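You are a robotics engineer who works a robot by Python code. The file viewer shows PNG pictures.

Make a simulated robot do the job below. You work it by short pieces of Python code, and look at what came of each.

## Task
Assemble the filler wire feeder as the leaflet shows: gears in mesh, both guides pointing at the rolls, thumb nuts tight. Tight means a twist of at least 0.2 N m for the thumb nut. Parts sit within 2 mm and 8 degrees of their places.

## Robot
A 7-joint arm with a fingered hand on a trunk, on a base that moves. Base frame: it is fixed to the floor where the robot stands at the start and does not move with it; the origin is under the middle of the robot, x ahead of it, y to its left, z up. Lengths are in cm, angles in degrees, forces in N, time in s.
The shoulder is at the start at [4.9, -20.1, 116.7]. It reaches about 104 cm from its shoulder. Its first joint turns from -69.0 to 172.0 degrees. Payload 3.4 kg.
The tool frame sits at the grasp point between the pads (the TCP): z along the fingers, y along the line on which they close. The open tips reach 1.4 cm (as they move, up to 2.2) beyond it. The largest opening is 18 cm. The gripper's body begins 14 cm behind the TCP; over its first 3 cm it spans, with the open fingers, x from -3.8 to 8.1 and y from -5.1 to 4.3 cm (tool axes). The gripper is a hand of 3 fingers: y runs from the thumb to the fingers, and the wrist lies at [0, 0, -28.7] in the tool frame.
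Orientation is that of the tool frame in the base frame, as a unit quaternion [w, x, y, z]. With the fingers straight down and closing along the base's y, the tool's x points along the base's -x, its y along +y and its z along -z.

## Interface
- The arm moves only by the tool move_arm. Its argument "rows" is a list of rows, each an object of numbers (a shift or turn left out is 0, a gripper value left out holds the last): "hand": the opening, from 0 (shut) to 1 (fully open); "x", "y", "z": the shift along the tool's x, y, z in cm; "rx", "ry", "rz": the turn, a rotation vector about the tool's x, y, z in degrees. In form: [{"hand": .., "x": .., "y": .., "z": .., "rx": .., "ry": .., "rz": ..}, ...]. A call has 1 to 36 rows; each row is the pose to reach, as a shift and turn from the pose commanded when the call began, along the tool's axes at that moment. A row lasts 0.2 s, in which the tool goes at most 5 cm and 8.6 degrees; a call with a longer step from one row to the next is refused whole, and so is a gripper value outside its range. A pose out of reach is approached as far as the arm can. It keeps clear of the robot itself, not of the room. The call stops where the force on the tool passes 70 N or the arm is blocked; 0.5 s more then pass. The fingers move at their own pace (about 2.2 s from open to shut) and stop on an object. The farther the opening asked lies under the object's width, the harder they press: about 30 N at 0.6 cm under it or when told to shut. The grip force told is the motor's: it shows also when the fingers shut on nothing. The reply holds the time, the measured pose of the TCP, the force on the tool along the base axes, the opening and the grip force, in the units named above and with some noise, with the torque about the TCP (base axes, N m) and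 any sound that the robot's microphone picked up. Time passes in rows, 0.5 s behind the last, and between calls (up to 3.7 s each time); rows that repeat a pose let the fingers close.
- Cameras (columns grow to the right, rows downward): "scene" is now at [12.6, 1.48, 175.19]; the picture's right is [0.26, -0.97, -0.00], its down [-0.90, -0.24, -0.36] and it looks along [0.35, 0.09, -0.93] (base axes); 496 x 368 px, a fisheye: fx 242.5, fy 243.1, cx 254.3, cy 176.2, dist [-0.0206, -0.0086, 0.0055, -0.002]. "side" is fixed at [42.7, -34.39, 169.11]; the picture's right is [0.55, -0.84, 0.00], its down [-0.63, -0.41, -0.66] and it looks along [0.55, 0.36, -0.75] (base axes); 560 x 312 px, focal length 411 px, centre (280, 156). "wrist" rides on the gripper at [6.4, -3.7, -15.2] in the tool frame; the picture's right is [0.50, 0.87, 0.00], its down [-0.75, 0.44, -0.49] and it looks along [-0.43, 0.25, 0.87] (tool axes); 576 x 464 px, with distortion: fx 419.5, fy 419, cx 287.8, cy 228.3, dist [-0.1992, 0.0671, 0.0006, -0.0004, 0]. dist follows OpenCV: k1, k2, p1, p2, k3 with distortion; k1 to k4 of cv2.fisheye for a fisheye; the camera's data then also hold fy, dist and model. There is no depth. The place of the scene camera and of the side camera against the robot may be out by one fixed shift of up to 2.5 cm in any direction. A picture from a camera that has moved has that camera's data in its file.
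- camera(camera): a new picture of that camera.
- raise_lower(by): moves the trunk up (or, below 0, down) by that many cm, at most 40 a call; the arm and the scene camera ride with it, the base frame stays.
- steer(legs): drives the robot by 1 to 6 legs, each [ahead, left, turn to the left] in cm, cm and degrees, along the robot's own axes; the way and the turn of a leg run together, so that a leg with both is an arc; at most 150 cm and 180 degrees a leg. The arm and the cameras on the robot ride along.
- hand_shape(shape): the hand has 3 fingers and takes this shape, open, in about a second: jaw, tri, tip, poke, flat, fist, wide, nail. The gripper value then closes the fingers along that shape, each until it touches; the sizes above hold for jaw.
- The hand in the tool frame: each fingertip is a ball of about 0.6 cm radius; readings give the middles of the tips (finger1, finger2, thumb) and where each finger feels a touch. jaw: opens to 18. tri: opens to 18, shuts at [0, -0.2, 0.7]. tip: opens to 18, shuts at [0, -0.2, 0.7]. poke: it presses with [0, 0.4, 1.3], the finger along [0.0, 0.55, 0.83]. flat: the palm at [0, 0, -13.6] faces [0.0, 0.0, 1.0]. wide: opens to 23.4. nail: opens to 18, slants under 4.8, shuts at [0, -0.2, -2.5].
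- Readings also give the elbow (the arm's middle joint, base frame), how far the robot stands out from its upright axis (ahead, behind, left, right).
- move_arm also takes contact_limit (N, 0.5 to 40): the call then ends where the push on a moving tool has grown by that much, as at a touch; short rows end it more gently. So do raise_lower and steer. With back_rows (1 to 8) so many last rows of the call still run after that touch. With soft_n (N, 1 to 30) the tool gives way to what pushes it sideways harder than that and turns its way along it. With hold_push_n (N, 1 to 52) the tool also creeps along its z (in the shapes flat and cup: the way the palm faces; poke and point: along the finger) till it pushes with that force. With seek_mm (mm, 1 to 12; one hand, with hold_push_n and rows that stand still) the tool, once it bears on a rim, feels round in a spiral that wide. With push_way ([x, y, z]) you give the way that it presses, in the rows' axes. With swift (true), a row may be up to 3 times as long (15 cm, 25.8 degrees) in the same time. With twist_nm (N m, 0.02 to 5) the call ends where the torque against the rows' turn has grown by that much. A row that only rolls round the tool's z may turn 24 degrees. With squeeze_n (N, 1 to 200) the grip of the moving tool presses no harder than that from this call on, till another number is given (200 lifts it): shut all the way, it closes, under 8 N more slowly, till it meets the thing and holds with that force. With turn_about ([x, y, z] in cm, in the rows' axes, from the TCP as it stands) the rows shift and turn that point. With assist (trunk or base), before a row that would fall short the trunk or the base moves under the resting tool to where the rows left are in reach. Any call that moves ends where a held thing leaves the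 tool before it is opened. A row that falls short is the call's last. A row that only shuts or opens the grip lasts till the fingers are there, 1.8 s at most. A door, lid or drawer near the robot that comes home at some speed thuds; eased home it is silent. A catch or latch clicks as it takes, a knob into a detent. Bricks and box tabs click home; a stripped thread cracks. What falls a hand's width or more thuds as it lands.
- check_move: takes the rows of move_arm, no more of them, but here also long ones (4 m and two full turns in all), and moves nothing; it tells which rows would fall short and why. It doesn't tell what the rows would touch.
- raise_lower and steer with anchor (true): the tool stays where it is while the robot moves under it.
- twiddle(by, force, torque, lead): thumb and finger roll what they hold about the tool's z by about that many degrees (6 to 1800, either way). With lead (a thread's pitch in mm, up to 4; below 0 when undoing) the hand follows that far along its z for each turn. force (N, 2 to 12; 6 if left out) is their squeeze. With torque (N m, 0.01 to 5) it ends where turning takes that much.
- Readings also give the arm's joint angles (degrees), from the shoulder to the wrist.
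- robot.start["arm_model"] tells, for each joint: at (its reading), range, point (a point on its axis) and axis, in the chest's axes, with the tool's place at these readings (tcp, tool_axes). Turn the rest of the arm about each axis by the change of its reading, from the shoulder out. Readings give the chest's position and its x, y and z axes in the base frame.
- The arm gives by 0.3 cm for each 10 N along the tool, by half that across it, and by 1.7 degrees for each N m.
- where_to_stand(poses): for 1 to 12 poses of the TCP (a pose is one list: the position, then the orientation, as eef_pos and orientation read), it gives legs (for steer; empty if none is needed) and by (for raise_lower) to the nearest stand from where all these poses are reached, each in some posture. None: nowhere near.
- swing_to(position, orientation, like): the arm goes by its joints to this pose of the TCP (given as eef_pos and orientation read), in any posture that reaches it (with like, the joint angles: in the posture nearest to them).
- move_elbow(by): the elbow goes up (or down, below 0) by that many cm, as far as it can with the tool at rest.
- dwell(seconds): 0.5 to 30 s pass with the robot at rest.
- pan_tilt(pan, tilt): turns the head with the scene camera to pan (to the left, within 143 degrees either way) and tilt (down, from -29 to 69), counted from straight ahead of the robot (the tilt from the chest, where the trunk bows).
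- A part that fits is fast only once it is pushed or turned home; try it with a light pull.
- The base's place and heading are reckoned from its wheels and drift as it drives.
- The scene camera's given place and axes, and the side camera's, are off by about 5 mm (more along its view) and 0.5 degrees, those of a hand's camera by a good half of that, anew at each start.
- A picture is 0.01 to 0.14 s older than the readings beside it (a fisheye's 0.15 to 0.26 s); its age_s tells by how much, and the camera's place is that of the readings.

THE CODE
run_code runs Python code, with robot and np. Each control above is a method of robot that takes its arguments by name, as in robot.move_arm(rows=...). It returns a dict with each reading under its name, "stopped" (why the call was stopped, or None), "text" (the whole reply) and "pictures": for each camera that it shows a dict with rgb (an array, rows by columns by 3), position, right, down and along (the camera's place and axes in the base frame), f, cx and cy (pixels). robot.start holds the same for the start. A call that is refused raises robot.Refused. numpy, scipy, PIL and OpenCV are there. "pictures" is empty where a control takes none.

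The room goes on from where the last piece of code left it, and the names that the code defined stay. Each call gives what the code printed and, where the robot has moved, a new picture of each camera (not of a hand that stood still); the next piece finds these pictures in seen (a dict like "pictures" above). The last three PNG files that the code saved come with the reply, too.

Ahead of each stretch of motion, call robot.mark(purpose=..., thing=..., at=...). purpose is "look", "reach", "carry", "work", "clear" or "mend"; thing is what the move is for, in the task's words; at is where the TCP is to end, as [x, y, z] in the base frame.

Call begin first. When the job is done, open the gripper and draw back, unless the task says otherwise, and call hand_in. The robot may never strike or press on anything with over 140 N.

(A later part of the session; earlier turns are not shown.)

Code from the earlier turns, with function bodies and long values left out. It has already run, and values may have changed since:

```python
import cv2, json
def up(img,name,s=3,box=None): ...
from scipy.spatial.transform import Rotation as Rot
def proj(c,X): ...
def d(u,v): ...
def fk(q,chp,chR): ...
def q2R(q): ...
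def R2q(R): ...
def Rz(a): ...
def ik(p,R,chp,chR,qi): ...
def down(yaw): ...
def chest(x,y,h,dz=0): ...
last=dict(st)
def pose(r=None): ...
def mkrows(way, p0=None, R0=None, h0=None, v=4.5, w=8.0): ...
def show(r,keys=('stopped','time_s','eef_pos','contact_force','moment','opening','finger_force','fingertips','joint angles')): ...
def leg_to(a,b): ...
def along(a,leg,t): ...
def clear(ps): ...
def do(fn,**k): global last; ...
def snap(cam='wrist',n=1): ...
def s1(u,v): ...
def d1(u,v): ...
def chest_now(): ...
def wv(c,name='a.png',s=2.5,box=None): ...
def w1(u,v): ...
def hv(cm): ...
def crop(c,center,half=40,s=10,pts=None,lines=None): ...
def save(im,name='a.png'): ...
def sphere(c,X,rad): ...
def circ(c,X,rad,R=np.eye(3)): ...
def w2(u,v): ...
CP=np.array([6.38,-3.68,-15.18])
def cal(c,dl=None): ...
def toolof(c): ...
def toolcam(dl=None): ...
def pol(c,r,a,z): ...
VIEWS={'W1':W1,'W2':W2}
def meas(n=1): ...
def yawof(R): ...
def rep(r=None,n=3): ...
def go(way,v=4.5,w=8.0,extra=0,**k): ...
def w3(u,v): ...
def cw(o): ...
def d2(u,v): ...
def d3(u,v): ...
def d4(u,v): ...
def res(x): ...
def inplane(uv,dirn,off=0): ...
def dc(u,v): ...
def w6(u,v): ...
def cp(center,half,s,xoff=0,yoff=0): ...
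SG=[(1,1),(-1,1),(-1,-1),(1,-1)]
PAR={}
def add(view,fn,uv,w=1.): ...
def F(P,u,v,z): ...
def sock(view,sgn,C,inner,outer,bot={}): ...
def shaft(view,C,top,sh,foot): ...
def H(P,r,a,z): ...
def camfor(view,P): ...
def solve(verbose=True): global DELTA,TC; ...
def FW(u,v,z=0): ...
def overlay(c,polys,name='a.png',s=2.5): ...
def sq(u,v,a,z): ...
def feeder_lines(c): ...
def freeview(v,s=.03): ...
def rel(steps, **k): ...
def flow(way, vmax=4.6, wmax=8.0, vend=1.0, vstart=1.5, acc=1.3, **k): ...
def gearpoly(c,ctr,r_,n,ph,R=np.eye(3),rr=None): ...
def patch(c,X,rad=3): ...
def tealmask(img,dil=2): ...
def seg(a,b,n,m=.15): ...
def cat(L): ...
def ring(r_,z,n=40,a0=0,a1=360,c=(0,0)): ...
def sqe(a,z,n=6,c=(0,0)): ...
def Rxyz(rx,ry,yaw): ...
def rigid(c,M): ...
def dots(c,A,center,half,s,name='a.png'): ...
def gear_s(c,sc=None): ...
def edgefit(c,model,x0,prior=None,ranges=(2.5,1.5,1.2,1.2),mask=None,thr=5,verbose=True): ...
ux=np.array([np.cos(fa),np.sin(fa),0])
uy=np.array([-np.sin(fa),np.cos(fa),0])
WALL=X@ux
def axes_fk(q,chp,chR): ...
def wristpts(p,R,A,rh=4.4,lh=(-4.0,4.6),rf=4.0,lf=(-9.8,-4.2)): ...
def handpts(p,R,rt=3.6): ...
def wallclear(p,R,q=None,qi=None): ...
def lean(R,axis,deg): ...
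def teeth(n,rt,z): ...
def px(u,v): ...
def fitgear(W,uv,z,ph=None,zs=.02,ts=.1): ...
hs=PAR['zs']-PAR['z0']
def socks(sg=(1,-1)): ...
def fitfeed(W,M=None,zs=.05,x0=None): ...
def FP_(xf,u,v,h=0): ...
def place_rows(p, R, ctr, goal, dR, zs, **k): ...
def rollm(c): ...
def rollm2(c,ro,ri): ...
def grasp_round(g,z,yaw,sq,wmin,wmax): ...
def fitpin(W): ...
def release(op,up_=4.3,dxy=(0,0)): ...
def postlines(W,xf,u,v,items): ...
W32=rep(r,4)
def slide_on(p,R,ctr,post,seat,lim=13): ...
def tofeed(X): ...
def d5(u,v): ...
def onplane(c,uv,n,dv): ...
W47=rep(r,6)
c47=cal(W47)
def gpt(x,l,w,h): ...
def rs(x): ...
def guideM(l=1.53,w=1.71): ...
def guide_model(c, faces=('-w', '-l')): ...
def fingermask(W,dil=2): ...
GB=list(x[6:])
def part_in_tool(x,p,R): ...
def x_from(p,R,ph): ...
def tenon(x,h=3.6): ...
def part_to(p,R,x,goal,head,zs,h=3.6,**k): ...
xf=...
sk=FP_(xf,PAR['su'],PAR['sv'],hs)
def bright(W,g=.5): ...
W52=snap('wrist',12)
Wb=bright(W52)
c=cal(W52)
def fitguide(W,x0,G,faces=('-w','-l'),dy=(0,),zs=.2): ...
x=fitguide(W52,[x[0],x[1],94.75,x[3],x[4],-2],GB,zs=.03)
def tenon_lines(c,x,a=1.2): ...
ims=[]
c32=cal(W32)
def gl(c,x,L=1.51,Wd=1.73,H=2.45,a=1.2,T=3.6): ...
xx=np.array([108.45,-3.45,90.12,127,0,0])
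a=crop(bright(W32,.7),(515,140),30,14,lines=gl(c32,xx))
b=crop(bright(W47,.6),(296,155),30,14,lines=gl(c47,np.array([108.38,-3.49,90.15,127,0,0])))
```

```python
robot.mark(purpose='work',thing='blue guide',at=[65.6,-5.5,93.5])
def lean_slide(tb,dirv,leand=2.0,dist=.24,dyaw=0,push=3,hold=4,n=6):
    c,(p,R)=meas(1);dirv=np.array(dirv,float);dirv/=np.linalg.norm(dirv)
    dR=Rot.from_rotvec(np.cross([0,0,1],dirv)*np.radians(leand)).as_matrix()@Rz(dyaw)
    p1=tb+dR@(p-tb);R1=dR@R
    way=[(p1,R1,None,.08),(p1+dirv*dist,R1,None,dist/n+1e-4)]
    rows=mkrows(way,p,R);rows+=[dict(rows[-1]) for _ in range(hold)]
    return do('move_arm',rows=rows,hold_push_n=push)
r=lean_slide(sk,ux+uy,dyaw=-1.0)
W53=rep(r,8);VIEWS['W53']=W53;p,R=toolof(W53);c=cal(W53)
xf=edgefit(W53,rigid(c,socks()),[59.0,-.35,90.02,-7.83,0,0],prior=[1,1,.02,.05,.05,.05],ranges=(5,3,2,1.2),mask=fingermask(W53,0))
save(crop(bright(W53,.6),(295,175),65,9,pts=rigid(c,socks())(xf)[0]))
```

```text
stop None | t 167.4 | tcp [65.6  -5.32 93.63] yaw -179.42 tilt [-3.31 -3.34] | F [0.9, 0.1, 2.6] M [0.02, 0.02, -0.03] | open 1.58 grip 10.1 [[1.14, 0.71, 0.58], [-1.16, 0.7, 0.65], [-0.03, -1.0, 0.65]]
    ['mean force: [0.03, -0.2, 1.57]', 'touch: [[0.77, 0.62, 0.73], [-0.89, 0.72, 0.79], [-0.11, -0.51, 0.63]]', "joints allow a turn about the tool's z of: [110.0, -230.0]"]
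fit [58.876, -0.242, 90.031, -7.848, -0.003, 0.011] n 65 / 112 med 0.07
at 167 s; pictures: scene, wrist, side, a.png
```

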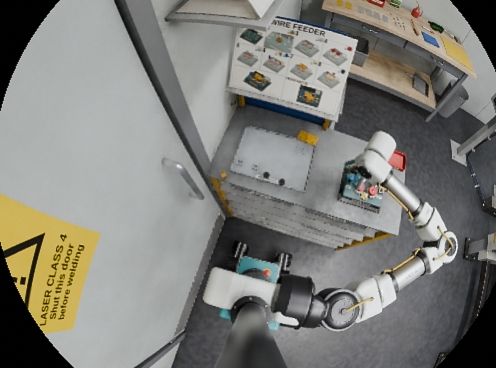

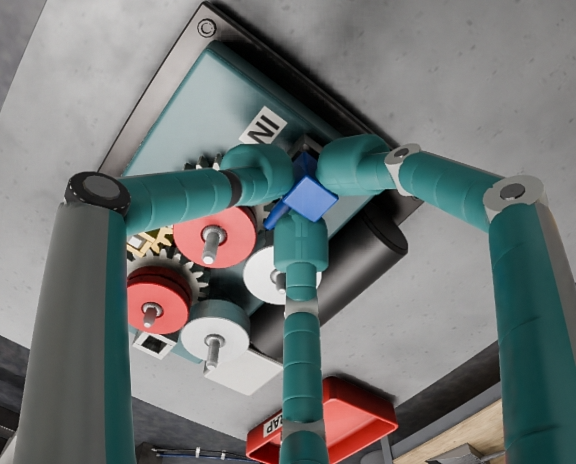

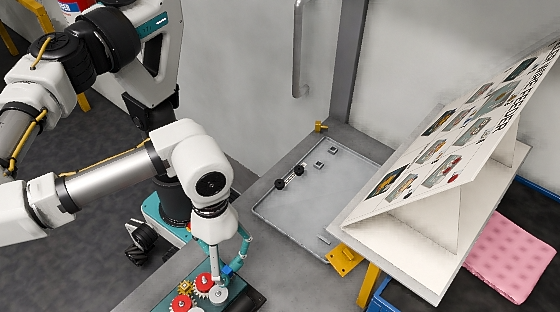

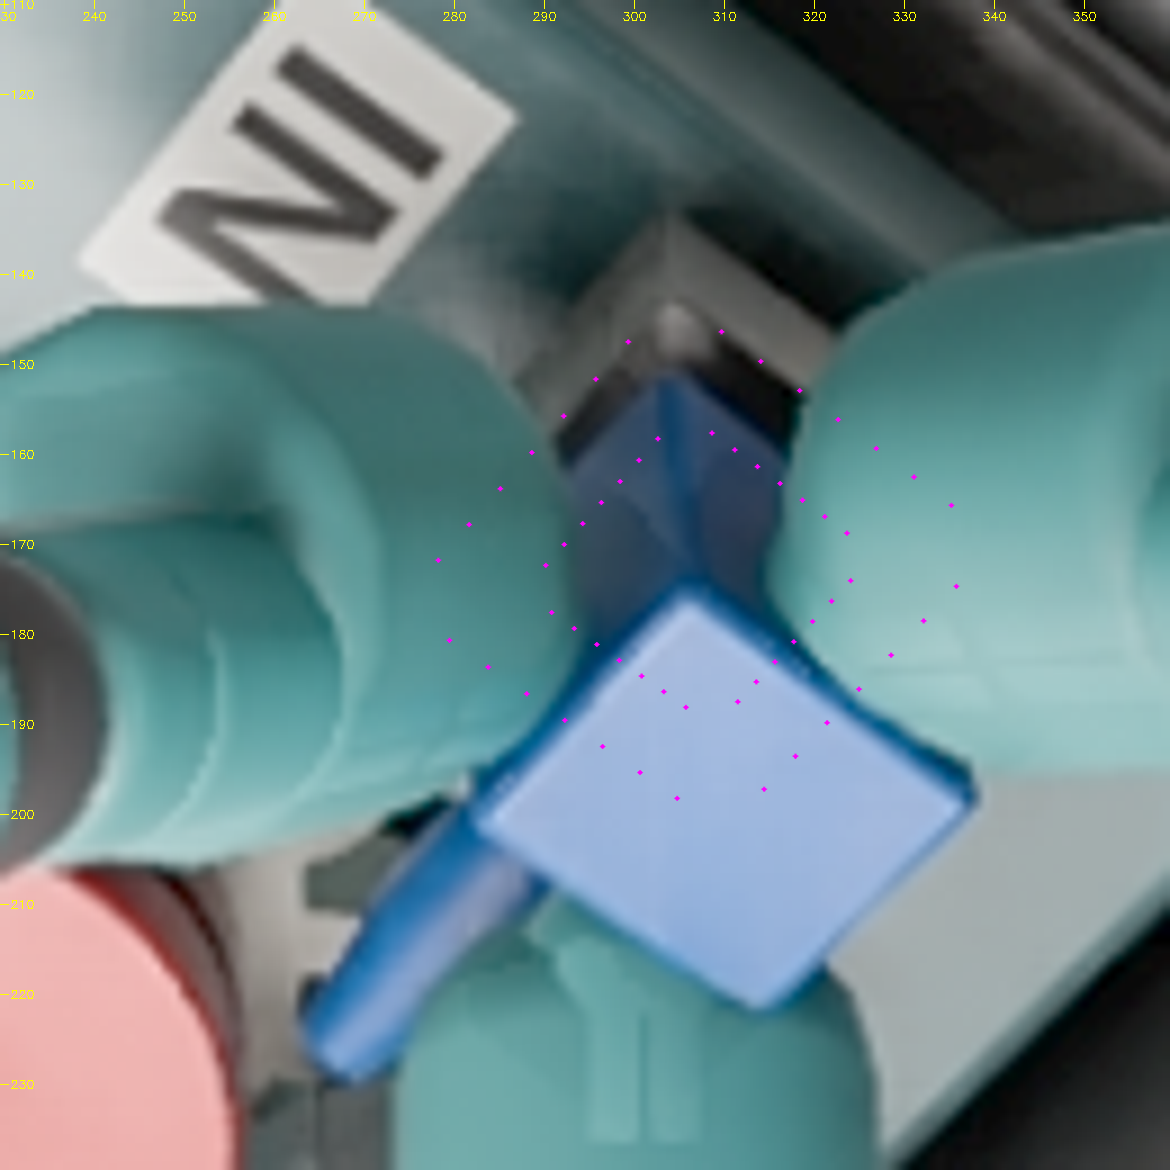

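```python
import inspect
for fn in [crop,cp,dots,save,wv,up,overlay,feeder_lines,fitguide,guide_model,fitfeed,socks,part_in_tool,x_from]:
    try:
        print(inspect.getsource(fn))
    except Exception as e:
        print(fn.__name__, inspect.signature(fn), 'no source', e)
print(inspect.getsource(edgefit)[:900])
W=rep(last,4)
from PIL import Image
Image.fromarray(W['rgb']).resize((1440,1160),Image.LANCZOS).save('now.png')
```

```text
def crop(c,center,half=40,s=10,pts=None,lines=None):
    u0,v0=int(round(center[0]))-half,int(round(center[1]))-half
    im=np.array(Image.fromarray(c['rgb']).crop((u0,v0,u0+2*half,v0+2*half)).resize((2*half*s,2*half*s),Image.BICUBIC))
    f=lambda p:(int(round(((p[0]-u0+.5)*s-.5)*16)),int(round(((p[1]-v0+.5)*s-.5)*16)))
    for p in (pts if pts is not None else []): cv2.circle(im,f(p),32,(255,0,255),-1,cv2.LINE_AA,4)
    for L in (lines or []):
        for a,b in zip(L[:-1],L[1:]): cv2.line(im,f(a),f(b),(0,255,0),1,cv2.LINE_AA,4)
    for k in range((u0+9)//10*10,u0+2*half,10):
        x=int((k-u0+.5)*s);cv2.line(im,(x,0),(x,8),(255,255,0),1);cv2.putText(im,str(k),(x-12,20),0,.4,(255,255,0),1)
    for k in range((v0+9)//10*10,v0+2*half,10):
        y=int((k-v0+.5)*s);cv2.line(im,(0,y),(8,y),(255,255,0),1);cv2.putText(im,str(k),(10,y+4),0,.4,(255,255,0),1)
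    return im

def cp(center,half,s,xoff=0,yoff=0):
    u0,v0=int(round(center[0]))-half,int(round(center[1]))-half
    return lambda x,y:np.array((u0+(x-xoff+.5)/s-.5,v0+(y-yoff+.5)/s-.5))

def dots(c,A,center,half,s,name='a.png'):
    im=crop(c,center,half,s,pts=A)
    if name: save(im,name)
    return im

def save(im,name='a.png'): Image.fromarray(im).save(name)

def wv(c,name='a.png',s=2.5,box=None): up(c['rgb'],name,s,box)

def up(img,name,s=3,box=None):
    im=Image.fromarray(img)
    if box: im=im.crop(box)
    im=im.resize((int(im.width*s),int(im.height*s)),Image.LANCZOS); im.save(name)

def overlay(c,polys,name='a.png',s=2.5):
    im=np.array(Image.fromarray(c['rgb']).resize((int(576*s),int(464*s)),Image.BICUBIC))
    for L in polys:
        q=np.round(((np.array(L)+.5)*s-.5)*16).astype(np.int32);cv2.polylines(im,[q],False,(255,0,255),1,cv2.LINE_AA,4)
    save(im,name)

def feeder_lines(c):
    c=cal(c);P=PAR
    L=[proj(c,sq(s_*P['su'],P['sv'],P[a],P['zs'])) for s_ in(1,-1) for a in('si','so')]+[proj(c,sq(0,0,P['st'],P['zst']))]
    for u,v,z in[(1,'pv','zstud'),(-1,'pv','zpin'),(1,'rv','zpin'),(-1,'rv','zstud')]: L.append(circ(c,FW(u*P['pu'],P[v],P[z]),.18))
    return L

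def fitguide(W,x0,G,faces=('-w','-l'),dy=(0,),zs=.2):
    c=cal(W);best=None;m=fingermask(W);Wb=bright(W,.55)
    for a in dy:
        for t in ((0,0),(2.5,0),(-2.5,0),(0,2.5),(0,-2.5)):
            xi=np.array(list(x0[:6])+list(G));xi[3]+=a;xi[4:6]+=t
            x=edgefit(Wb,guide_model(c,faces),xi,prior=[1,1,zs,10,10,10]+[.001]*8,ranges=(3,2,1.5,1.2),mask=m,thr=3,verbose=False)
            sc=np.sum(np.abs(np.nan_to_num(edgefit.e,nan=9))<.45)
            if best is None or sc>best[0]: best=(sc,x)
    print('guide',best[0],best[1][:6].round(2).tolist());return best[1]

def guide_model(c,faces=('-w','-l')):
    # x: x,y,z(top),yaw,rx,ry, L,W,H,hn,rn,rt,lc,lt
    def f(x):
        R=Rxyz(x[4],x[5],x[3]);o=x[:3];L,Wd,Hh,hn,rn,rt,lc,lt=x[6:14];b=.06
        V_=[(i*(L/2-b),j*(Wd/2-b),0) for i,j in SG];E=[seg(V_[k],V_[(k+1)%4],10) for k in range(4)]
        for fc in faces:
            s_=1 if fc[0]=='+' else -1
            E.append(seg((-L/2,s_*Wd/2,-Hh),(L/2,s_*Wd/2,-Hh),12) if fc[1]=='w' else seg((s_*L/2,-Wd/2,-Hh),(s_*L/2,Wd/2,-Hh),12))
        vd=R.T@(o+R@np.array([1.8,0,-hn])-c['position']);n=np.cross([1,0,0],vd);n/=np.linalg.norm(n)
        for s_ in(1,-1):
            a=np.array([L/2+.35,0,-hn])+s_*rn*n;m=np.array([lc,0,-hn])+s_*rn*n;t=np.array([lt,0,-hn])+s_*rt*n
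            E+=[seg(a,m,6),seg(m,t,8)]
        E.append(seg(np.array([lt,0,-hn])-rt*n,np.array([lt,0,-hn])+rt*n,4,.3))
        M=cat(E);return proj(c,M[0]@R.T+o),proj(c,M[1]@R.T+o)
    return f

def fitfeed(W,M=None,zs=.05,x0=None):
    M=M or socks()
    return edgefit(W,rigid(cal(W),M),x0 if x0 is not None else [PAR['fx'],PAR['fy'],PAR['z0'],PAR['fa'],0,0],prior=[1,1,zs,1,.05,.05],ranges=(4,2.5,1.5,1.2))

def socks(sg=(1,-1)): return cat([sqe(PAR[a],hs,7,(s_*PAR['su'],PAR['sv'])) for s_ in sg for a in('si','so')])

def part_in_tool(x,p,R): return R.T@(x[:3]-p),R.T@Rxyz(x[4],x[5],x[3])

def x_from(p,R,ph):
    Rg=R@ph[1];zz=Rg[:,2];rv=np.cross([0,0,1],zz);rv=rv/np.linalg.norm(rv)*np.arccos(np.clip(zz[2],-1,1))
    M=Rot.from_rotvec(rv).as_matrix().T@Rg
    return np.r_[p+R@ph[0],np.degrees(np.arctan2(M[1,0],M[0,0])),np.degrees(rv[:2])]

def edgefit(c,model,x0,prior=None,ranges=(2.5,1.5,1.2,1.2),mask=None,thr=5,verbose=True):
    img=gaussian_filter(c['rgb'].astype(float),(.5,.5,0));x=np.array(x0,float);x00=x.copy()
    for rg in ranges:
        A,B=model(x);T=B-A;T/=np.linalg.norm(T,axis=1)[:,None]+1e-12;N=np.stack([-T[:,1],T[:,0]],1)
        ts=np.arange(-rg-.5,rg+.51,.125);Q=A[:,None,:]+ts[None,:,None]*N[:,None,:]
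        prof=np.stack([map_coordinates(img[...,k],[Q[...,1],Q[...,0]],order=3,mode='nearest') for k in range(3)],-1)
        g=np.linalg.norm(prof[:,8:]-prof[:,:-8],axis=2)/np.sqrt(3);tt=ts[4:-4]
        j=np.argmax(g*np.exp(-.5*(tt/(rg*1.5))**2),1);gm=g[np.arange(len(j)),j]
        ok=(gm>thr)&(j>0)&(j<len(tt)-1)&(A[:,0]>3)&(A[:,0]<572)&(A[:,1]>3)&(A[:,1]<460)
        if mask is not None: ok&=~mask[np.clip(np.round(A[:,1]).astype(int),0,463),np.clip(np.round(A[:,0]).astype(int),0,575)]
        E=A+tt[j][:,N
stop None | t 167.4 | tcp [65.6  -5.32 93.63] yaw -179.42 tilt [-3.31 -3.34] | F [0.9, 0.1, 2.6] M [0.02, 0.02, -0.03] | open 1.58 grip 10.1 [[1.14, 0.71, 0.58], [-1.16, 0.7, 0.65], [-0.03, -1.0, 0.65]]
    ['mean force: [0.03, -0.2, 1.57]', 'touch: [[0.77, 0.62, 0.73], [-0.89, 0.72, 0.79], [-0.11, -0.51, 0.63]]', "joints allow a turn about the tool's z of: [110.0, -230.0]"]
at 167 s; pictures: now.png
```

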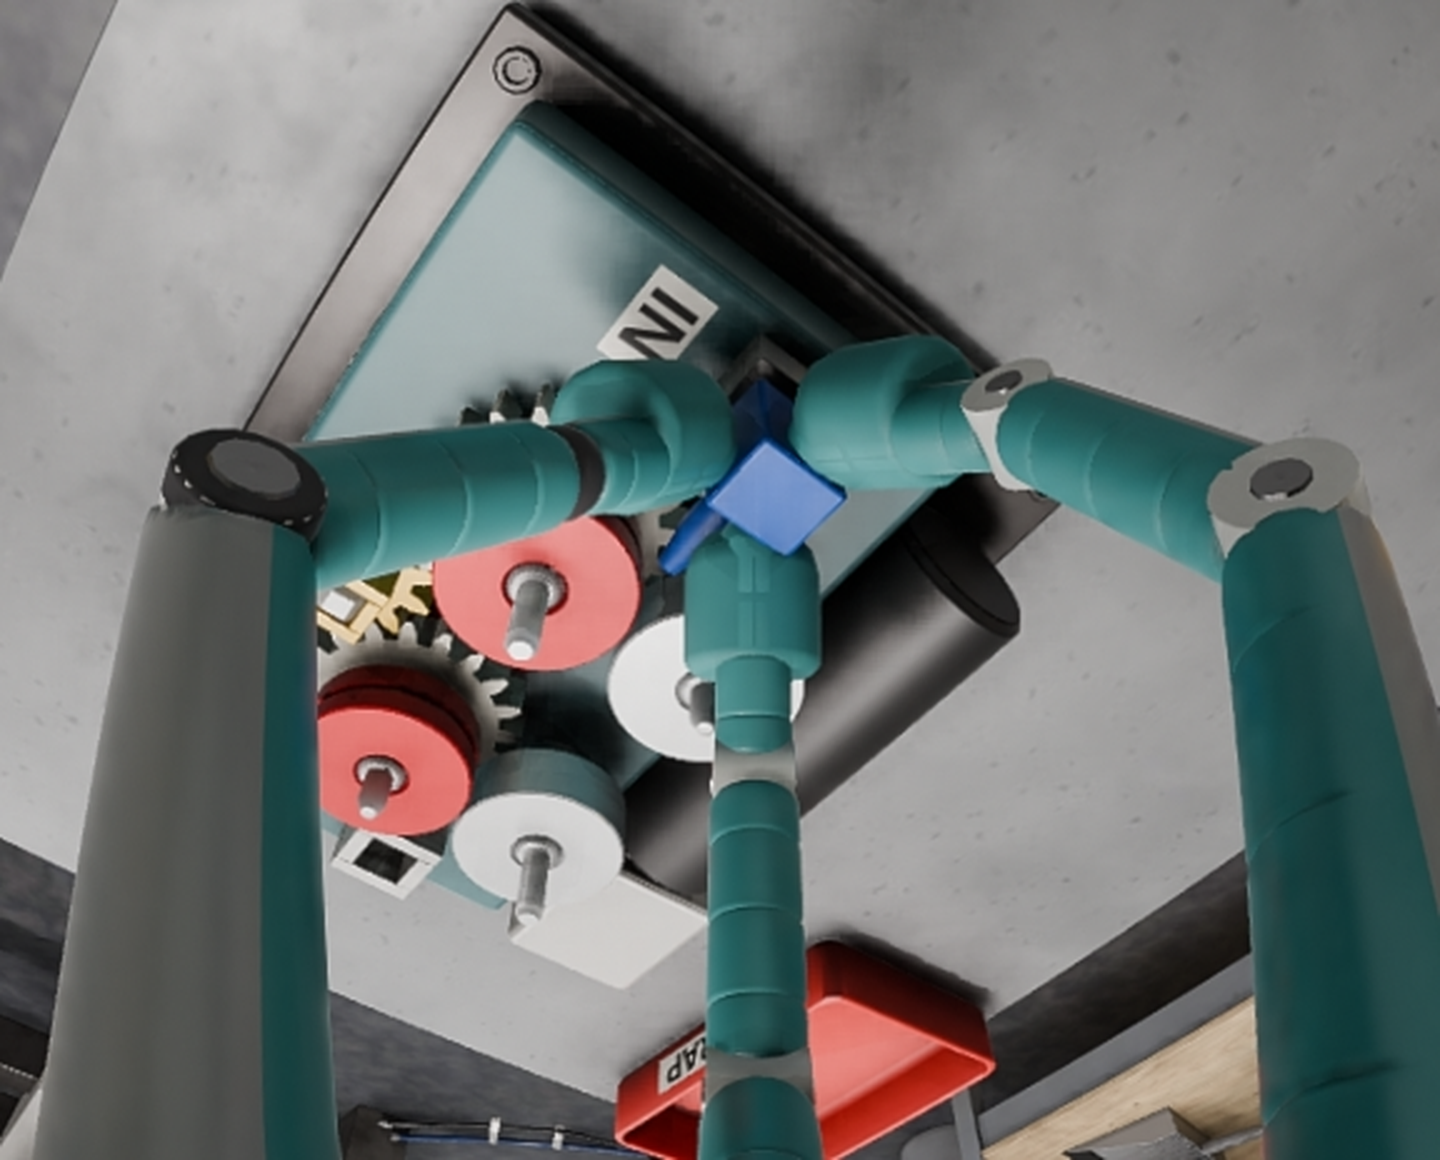

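```python
p,R=toolof(W)
xf=fitfeed(W,socks((-1,)))
print(xf, FP_(xf,PAR['su'],PAR['sv'],hs))
x0=np.r_[FP_(xf,PAR['su'],PAR['sv'],hs+2.55),172.2,0,0]
x=fitguide(W,x0,GB,faces=('-w','-l'),dy=(0,),zs=.3)
c=cal(W)
A=proj(c,x[:3])[0]
im=crop(c,A+[0,-15],50,10,lines=gl(c,x)+[proj(c,[FP_(xf,PAR['su']+i*PAR['so']/2,PAR['sv']+j*PAR['so']/2,hs) for i,j in SG+SG[:1]])])
im2=crop(bright(c,.55),A+[0,-15],50,10)
save(np.hstack([im,im2]),'a.png')
```

```text
fit [58.815, -0.237, 89.992, -7.764, 0.001, 0.002] n 54 / 56 med 0.06
[58.82 -0.24 89.99 -7.76  0.    0.  ] [65.49 -5.77 91.14]
guide 43 [65.71, -5.62, 93.95, 173.33, 1.78, 0.51]
at 167 s; pictures: a.png
```

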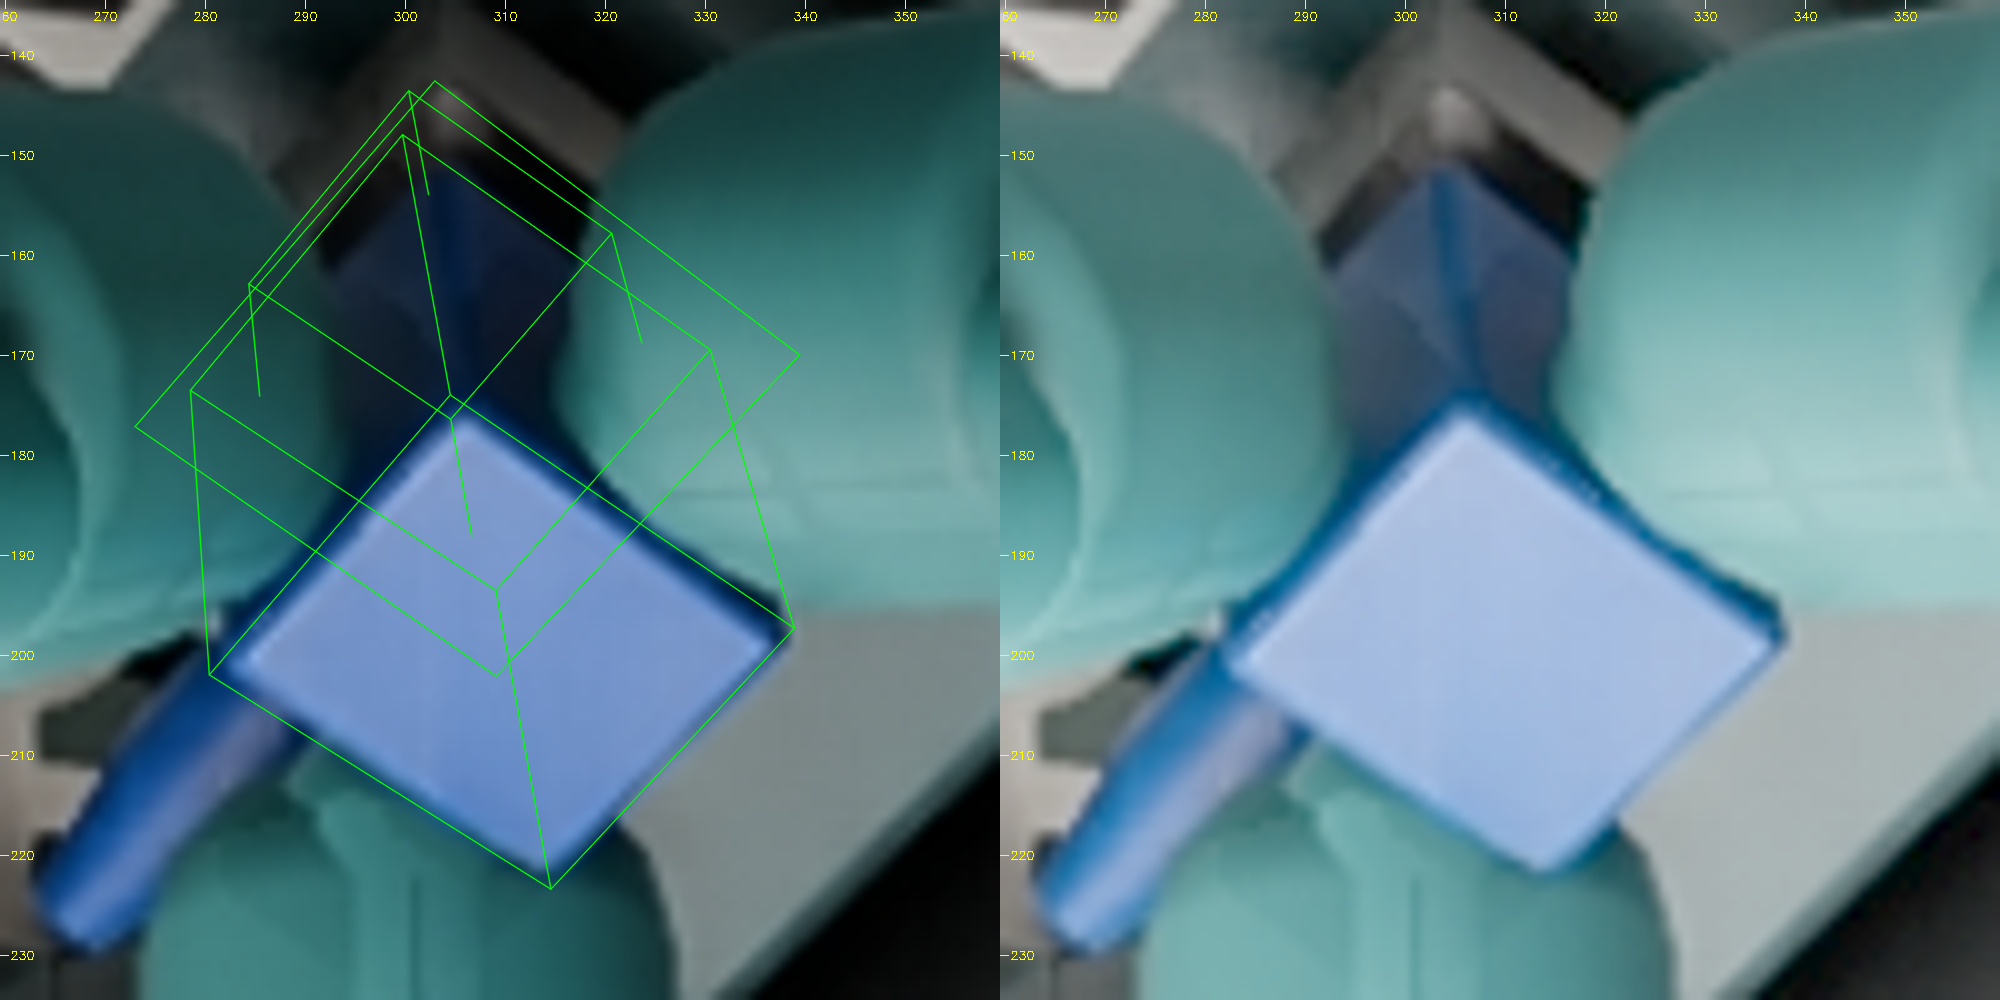

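```python
robot.mark(purpose='carry',thing='blue guide',at=[65.55,-5.4,93.4])
c,(p,R)=meas(1)
tb=FP_(xf,PAR['su'],PAR['sv'],hs-.5)
dR=Rot.from_rotvec(np.cross([0,0,1],np.array([-.707,-.707,0]))*np.radians(1.5)).as_matrix()
p1=tb+dR@(p-tb);R1=dR@R
print(p1,np.degrees(R1[:2,2]))
r=go([(p1+[0,0,-.1],R1,None,.12),(p1+[0,0,-.4],R1,None,.12)],contact_limit=5)
W=rep(r,3)
c=cal(W)
save(crop(bright(c,.55),(309,184),50,10),'a.png')
```

```text
[65.54 -5.38 93.63] [-2.25 -2.28]
stop stopped in row 4: the force on the tool changed by as much as was asked; the commanded pose now lies on the row's line, as far along as the tool got | t 168.9 | tcp [65.72 -5.45 93.62] yaw -179.43 tilt [-2.24 -2.83] | F [1.3, 2.7, 1.2] M [0.0, -0.03, 0.02] | open 1.59 grip 9.6 [[1.14, 0.71, 0.58], [-1.16, 0.7, 0.65], [-0.03, -1.0, 0.65]]
    ['touch: [[0.81, 0.71, 0.58], [-0.87, 0.8, 0.81], [-0.07, -0.59, 0.66]]', "joints allow a turn about the tool's z of: [110.0, -230.0]", "stopped in row 4: the force on the tool changed by as much as was asked; the commanded pose now lies on the row's line, as far along as the tool got"]
at 169 s; pictures: scene, wrist, side, a.png
```

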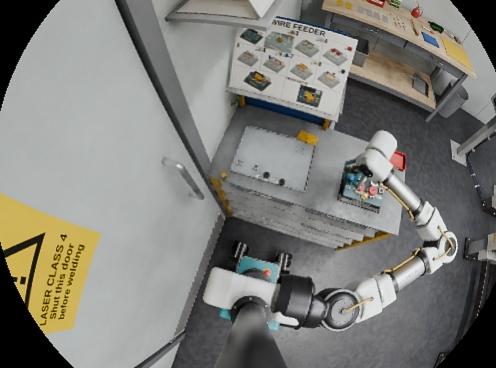

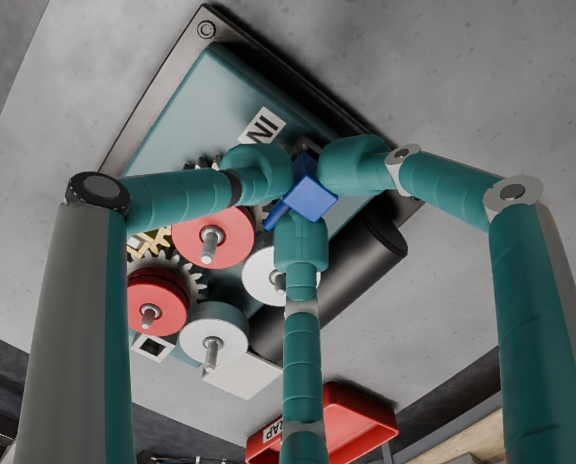

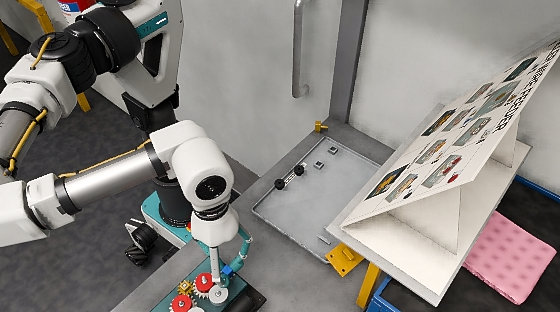

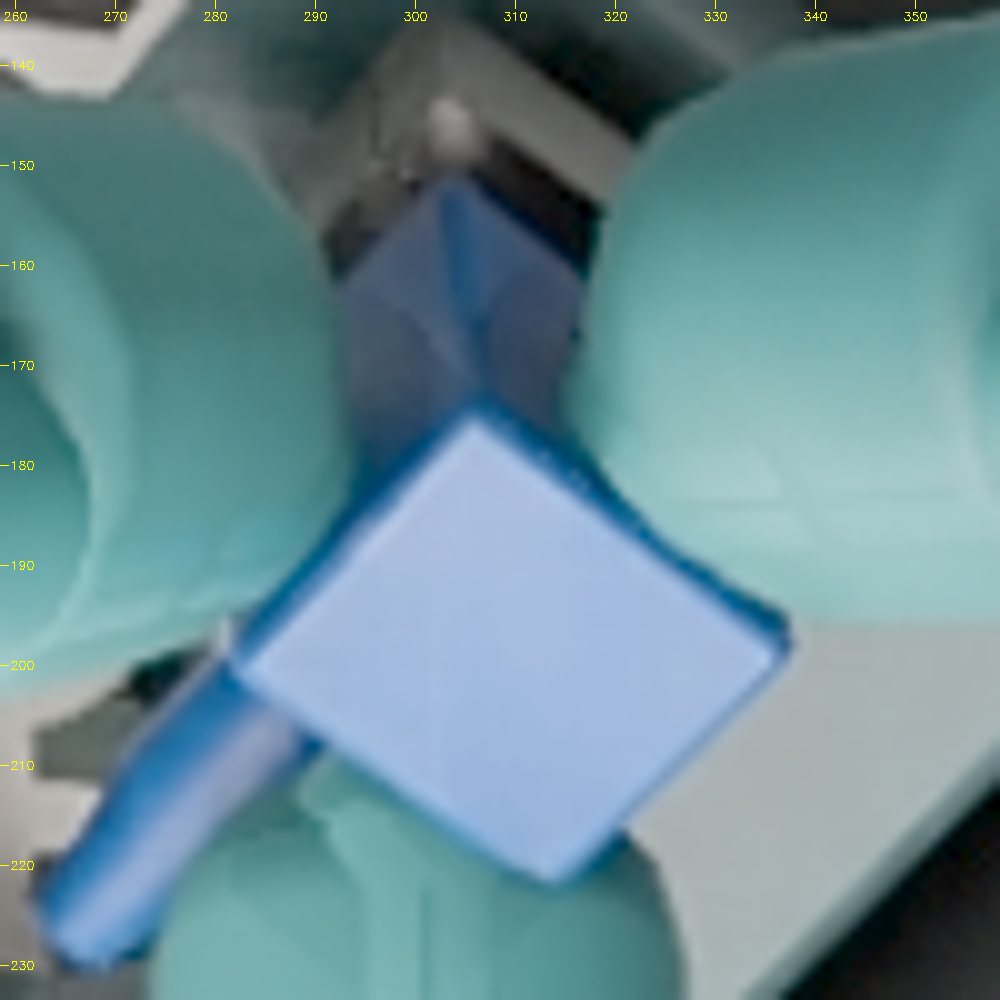

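```python
r=do('move_arm',rows=[dict(x=0.0)]*4,hold_push_n=6)
W=rep(r,3)
c=cal(W)
save(crop(bright(c,.55),(309,184),50,10),'a.png')
```

```text
stop None | t 170.1 | tcp [65.6  -5.48 93.63] yaw -179.43 tilt [-2.29 -2.94] | F [0.7, 1.2, 6.2] M [-0.03, 0.01, 0.02] | open 1.59 grip 9.2 [[1.14, 0.71, 0.58], [-1.16, 0.7, 0.65], [-0.03, -1.0, 0.65]]
    ['mean force: [0.78, 0.35, 4.43]', 'touch: [[0.76, 0.58, 0.65], [-1.0, 0.6, 0.81], [-0.05, -0.65, 0.61]]', "joints allow a turn about the tool's z of: [110.0, -230.0]"]
at 170 s; pictures: scene, wrist, side, a.png
```

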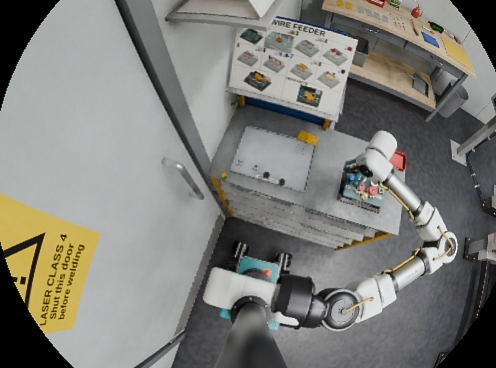

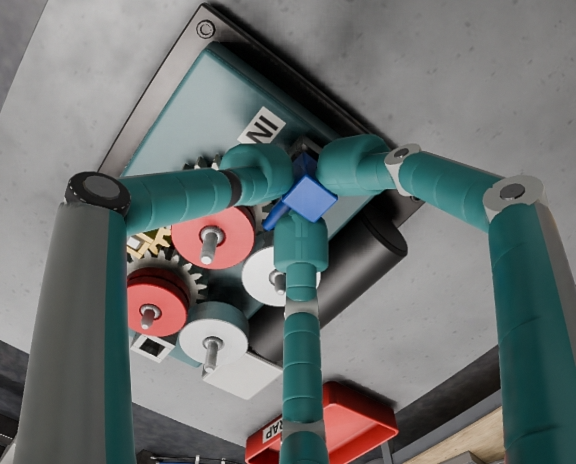

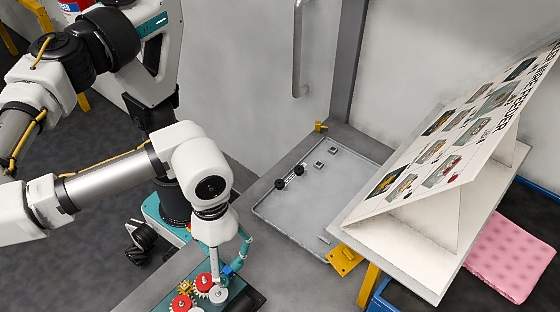

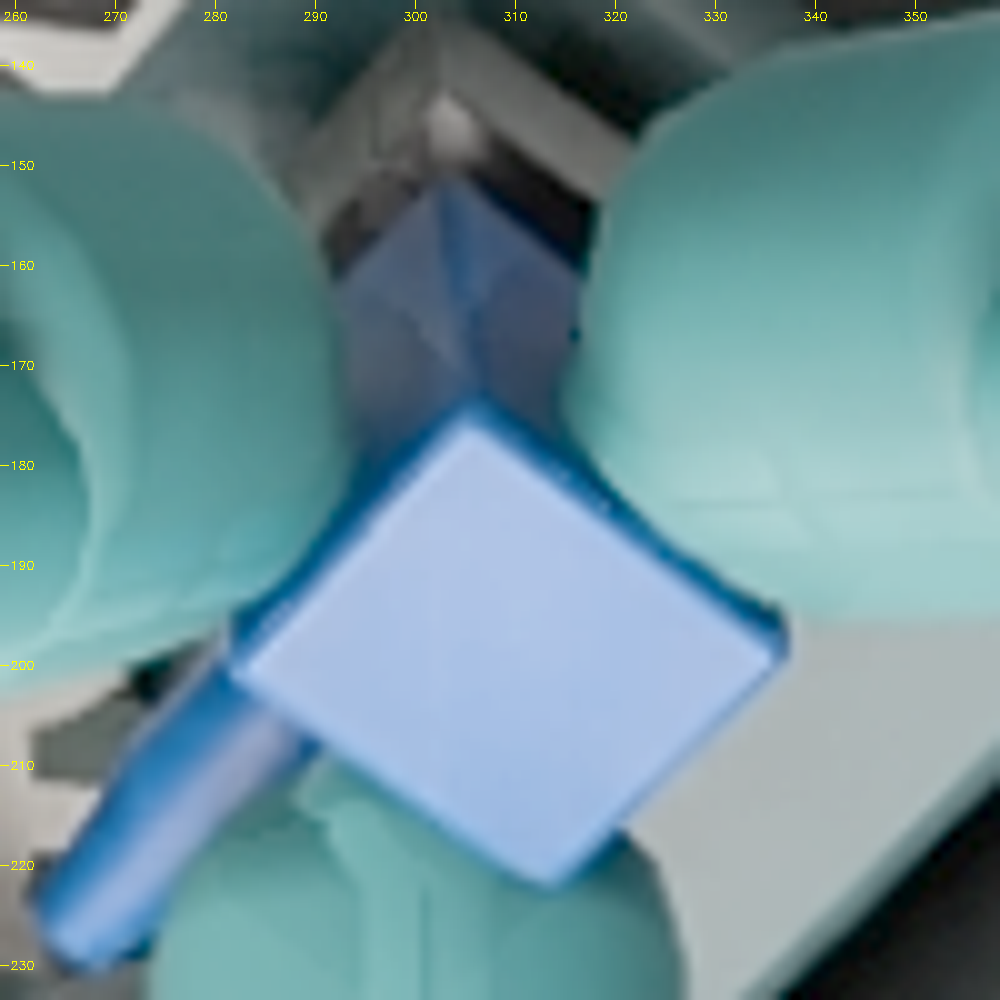

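```python
robot.mark(purpose='clear',thing='blue guide',at=[65.7,-5.3,98.2])
r=release(2.9,4.6,(0.08,0.1))
W54=rep(r,4);VIEWS['W54']=W54
wv(W54)
```

```text
stop None | t 173.5 | tcp [65.66 -5.3  98.11] yaw -179.33 tilt [-2.29 -2.75] | F [-0.2, -0.1, 0.0] M [-0.02, 0.0, 0.03] | open 2.99 grip 0.1 [[1.84, 1.02, 0.7], [-1.79, 1.08, 0.64], [0.02, -2.12, 0.62]]
    ["joints allow a turn about the tool's z of: [110.0, -230.0]"]
at 173 s; pictures: scene, wrist, side, a.png
```

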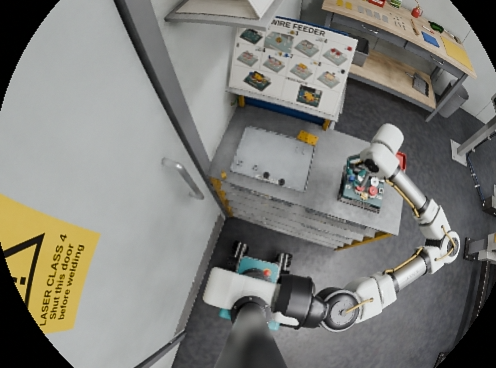

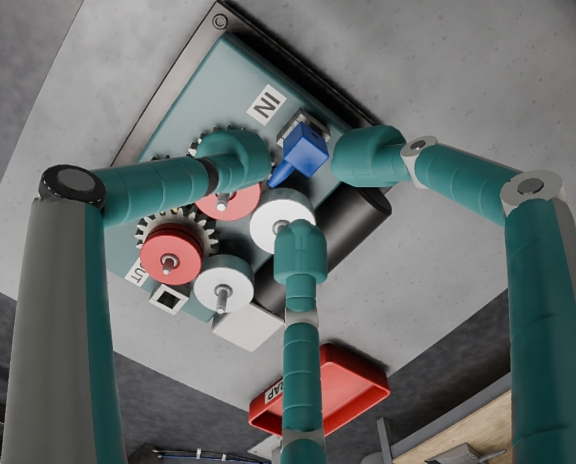

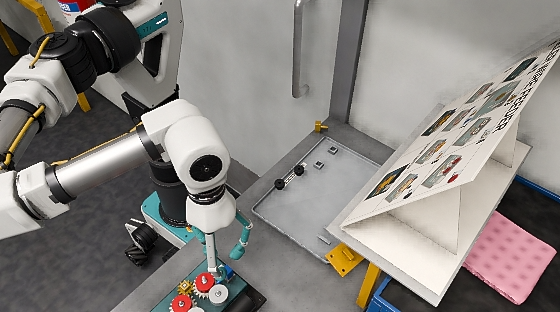

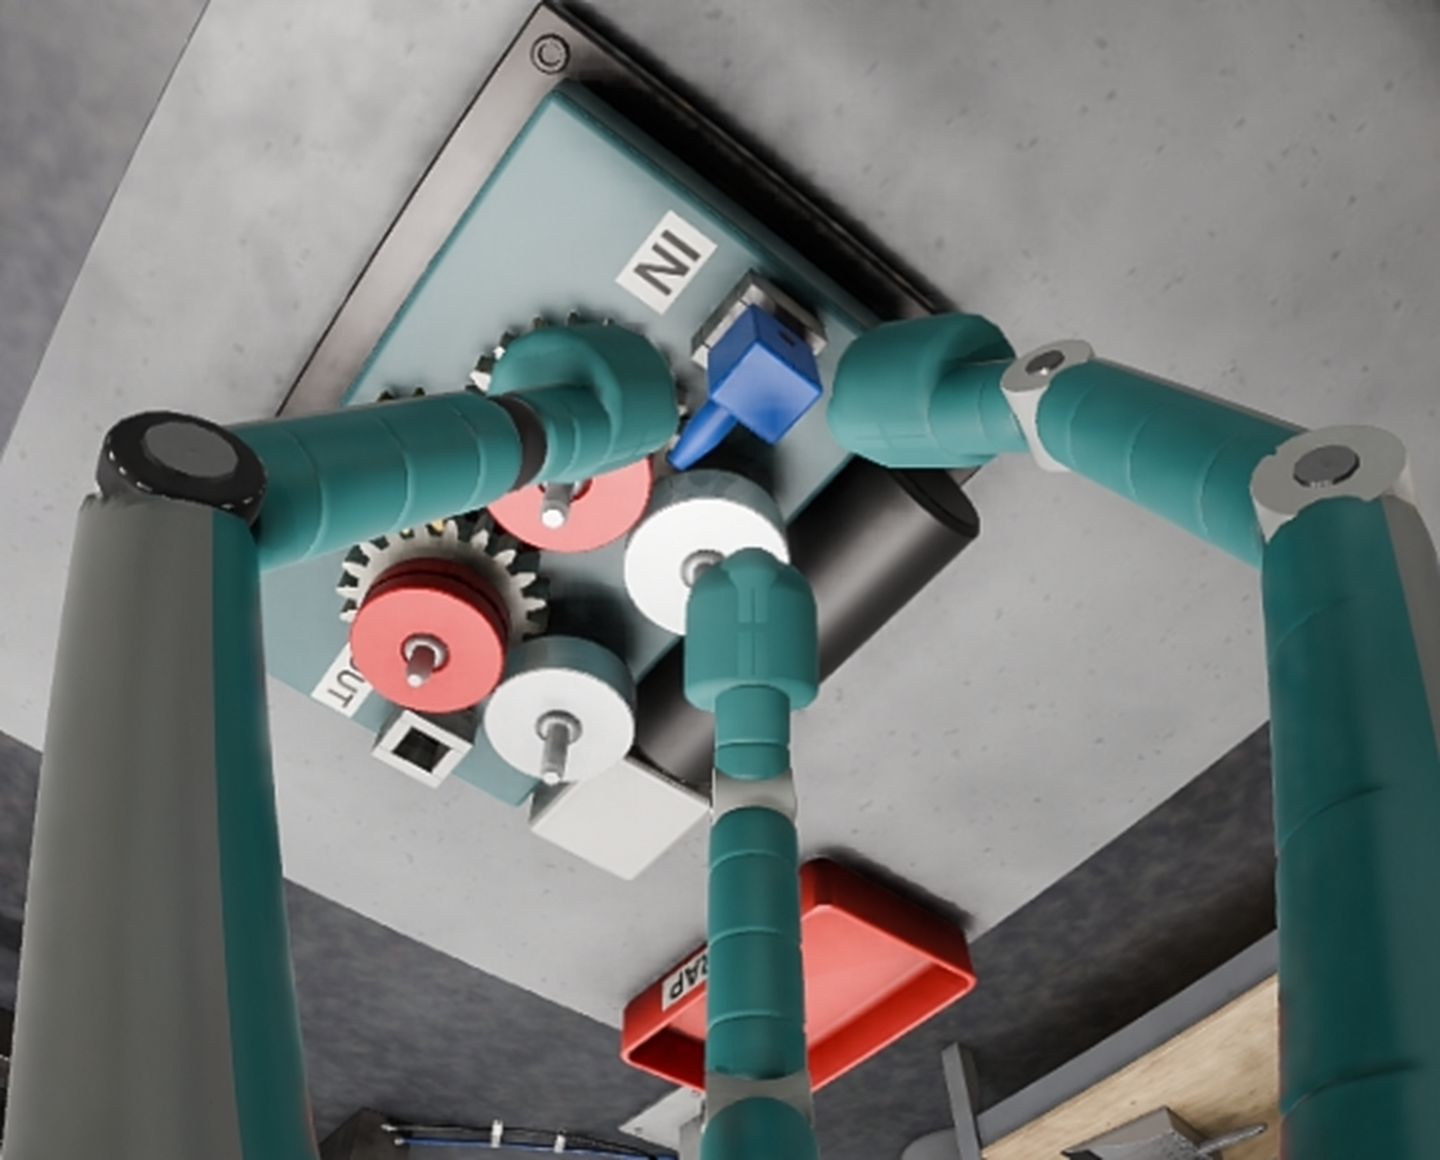

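```python
W=W54;c=cal(W)
M=cat([sqe(PAR['so'],hs,7,(s_*PAR['su'],PAR['sv'])) for s_ in(1,-1)]+[sqe(PAR['si'],hs,7,(-PAR['su'],PAR['sv']))])
xf=fitfeed(W,M,zs=.3)
x0=np.r_[FP_(xf,PAR['su'],PAR['sv'],hs+2.47),172.2,0,0]
A=proj(c,x0[:3])[0]
so=[proj(c,[FP_(xf,PAR['su']+i*PAR['so']/2,PAR['sv']+j*PAR['so']/2,hs) for i,j in SG+SG[:1]])]
im=crop(bright(c,.6),A+[0,-5],45,11,lines=gl(c,x0)[:2]+so)
im2=crop(bright(c,.6),A+[0,-5],45,11)
save(np.hstack([im,im2]),'a.png')
x=fitguide(W,x0,GB,faces=('-w','-l'),dy=(0,),zs=.3);print(x0)
```

```text
fit [58.946, -0.28, 90.109, -7.82, 0.001, 0.002] n 72 / 84 med 0.07
guide 82 [65.75, -5.73, 94.08, 170.75, -1.34, 0.66]
[ 65.62  -5.82  93.72 172.2    0.     0.  ]
at 173 s; pictures: a.png
```

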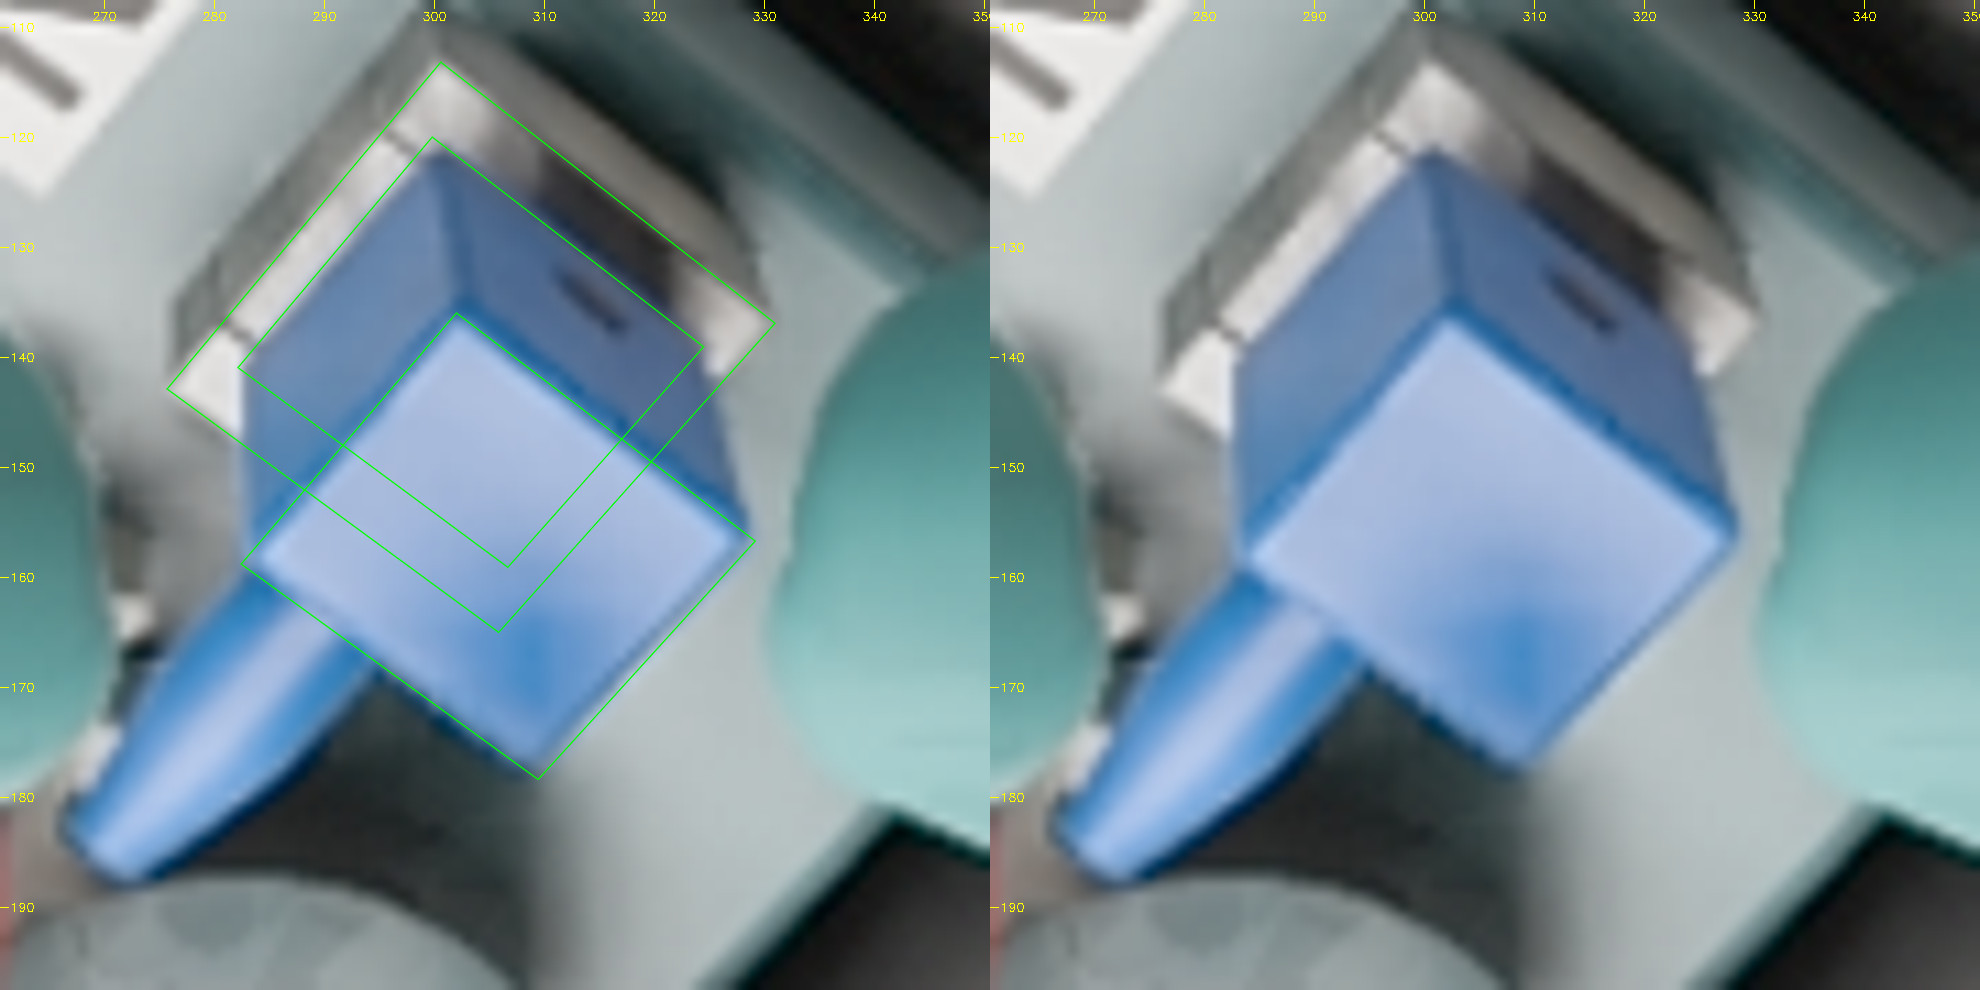

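```python
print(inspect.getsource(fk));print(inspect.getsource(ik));print(ux,uy,WALL)
qn=np.array(last['joint_angles']) if 'joint_angles' in last else None
print([k for k in last.keys()])
G0=np.array([116.27,0.87,89.7])
cp_,cR_=chest_now()
for yaw in(-123.5,-3.5-240,-158):
  for z in(89.8,94):
    p=np.r_[G0[:2],z];R=down(yaw)
    o=wallclear(p,R);print(yaw,z,o)
    q=o['q'];pts=fk(q,cp_,cR_)[2];print(np.round(pts,1).tolist())
    cam=p+R@CP;print('cam',cam,'handle dist',np.linalg.norm(cam[:2]-[121.4,11.5]), 'cam to wall',WALL-cam@ux)
```

```text
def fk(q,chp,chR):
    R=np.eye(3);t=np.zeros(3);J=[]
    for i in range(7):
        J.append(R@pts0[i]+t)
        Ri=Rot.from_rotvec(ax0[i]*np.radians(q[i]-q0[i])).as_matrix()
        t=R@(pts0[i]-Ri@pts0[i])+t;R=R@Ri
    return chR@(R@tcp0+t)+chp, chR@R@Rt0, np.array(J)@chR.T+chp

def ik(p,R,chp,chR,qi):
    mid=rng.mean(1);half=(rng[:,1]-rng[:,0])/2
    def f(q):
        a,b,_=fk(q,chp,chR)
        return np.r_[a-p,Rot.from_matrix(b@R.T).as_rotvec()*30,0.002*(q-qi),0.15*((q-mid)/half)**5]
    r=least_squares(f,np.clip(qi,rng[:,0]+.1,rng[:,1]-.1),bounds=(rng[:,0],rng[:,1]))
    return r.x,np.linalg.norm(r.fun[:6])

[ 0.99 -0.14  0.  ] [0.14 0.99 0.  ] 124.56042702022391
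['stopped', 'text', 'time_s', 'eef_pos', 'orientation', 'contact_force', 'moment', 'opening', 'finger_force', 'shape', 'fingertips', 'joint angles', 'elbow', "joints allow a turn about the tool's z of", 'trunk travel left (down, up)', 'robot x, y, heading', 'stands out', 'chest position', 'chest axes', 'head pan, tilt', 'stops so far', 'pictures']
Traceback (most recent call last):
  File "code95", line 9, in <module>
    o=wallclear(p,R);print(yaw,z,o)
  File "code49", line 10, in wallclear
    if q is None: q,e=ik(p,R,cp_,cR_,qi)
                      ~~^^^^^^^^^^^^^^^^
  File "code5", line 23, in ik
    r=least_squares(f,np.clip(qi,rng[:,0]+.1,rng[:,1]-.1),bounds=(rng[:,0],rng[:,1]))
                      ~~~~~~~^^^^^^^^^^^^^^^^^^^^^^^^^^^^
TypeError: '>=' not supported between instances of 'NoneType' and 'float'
at 173 s; pictures: none, as the robot has not moved
```

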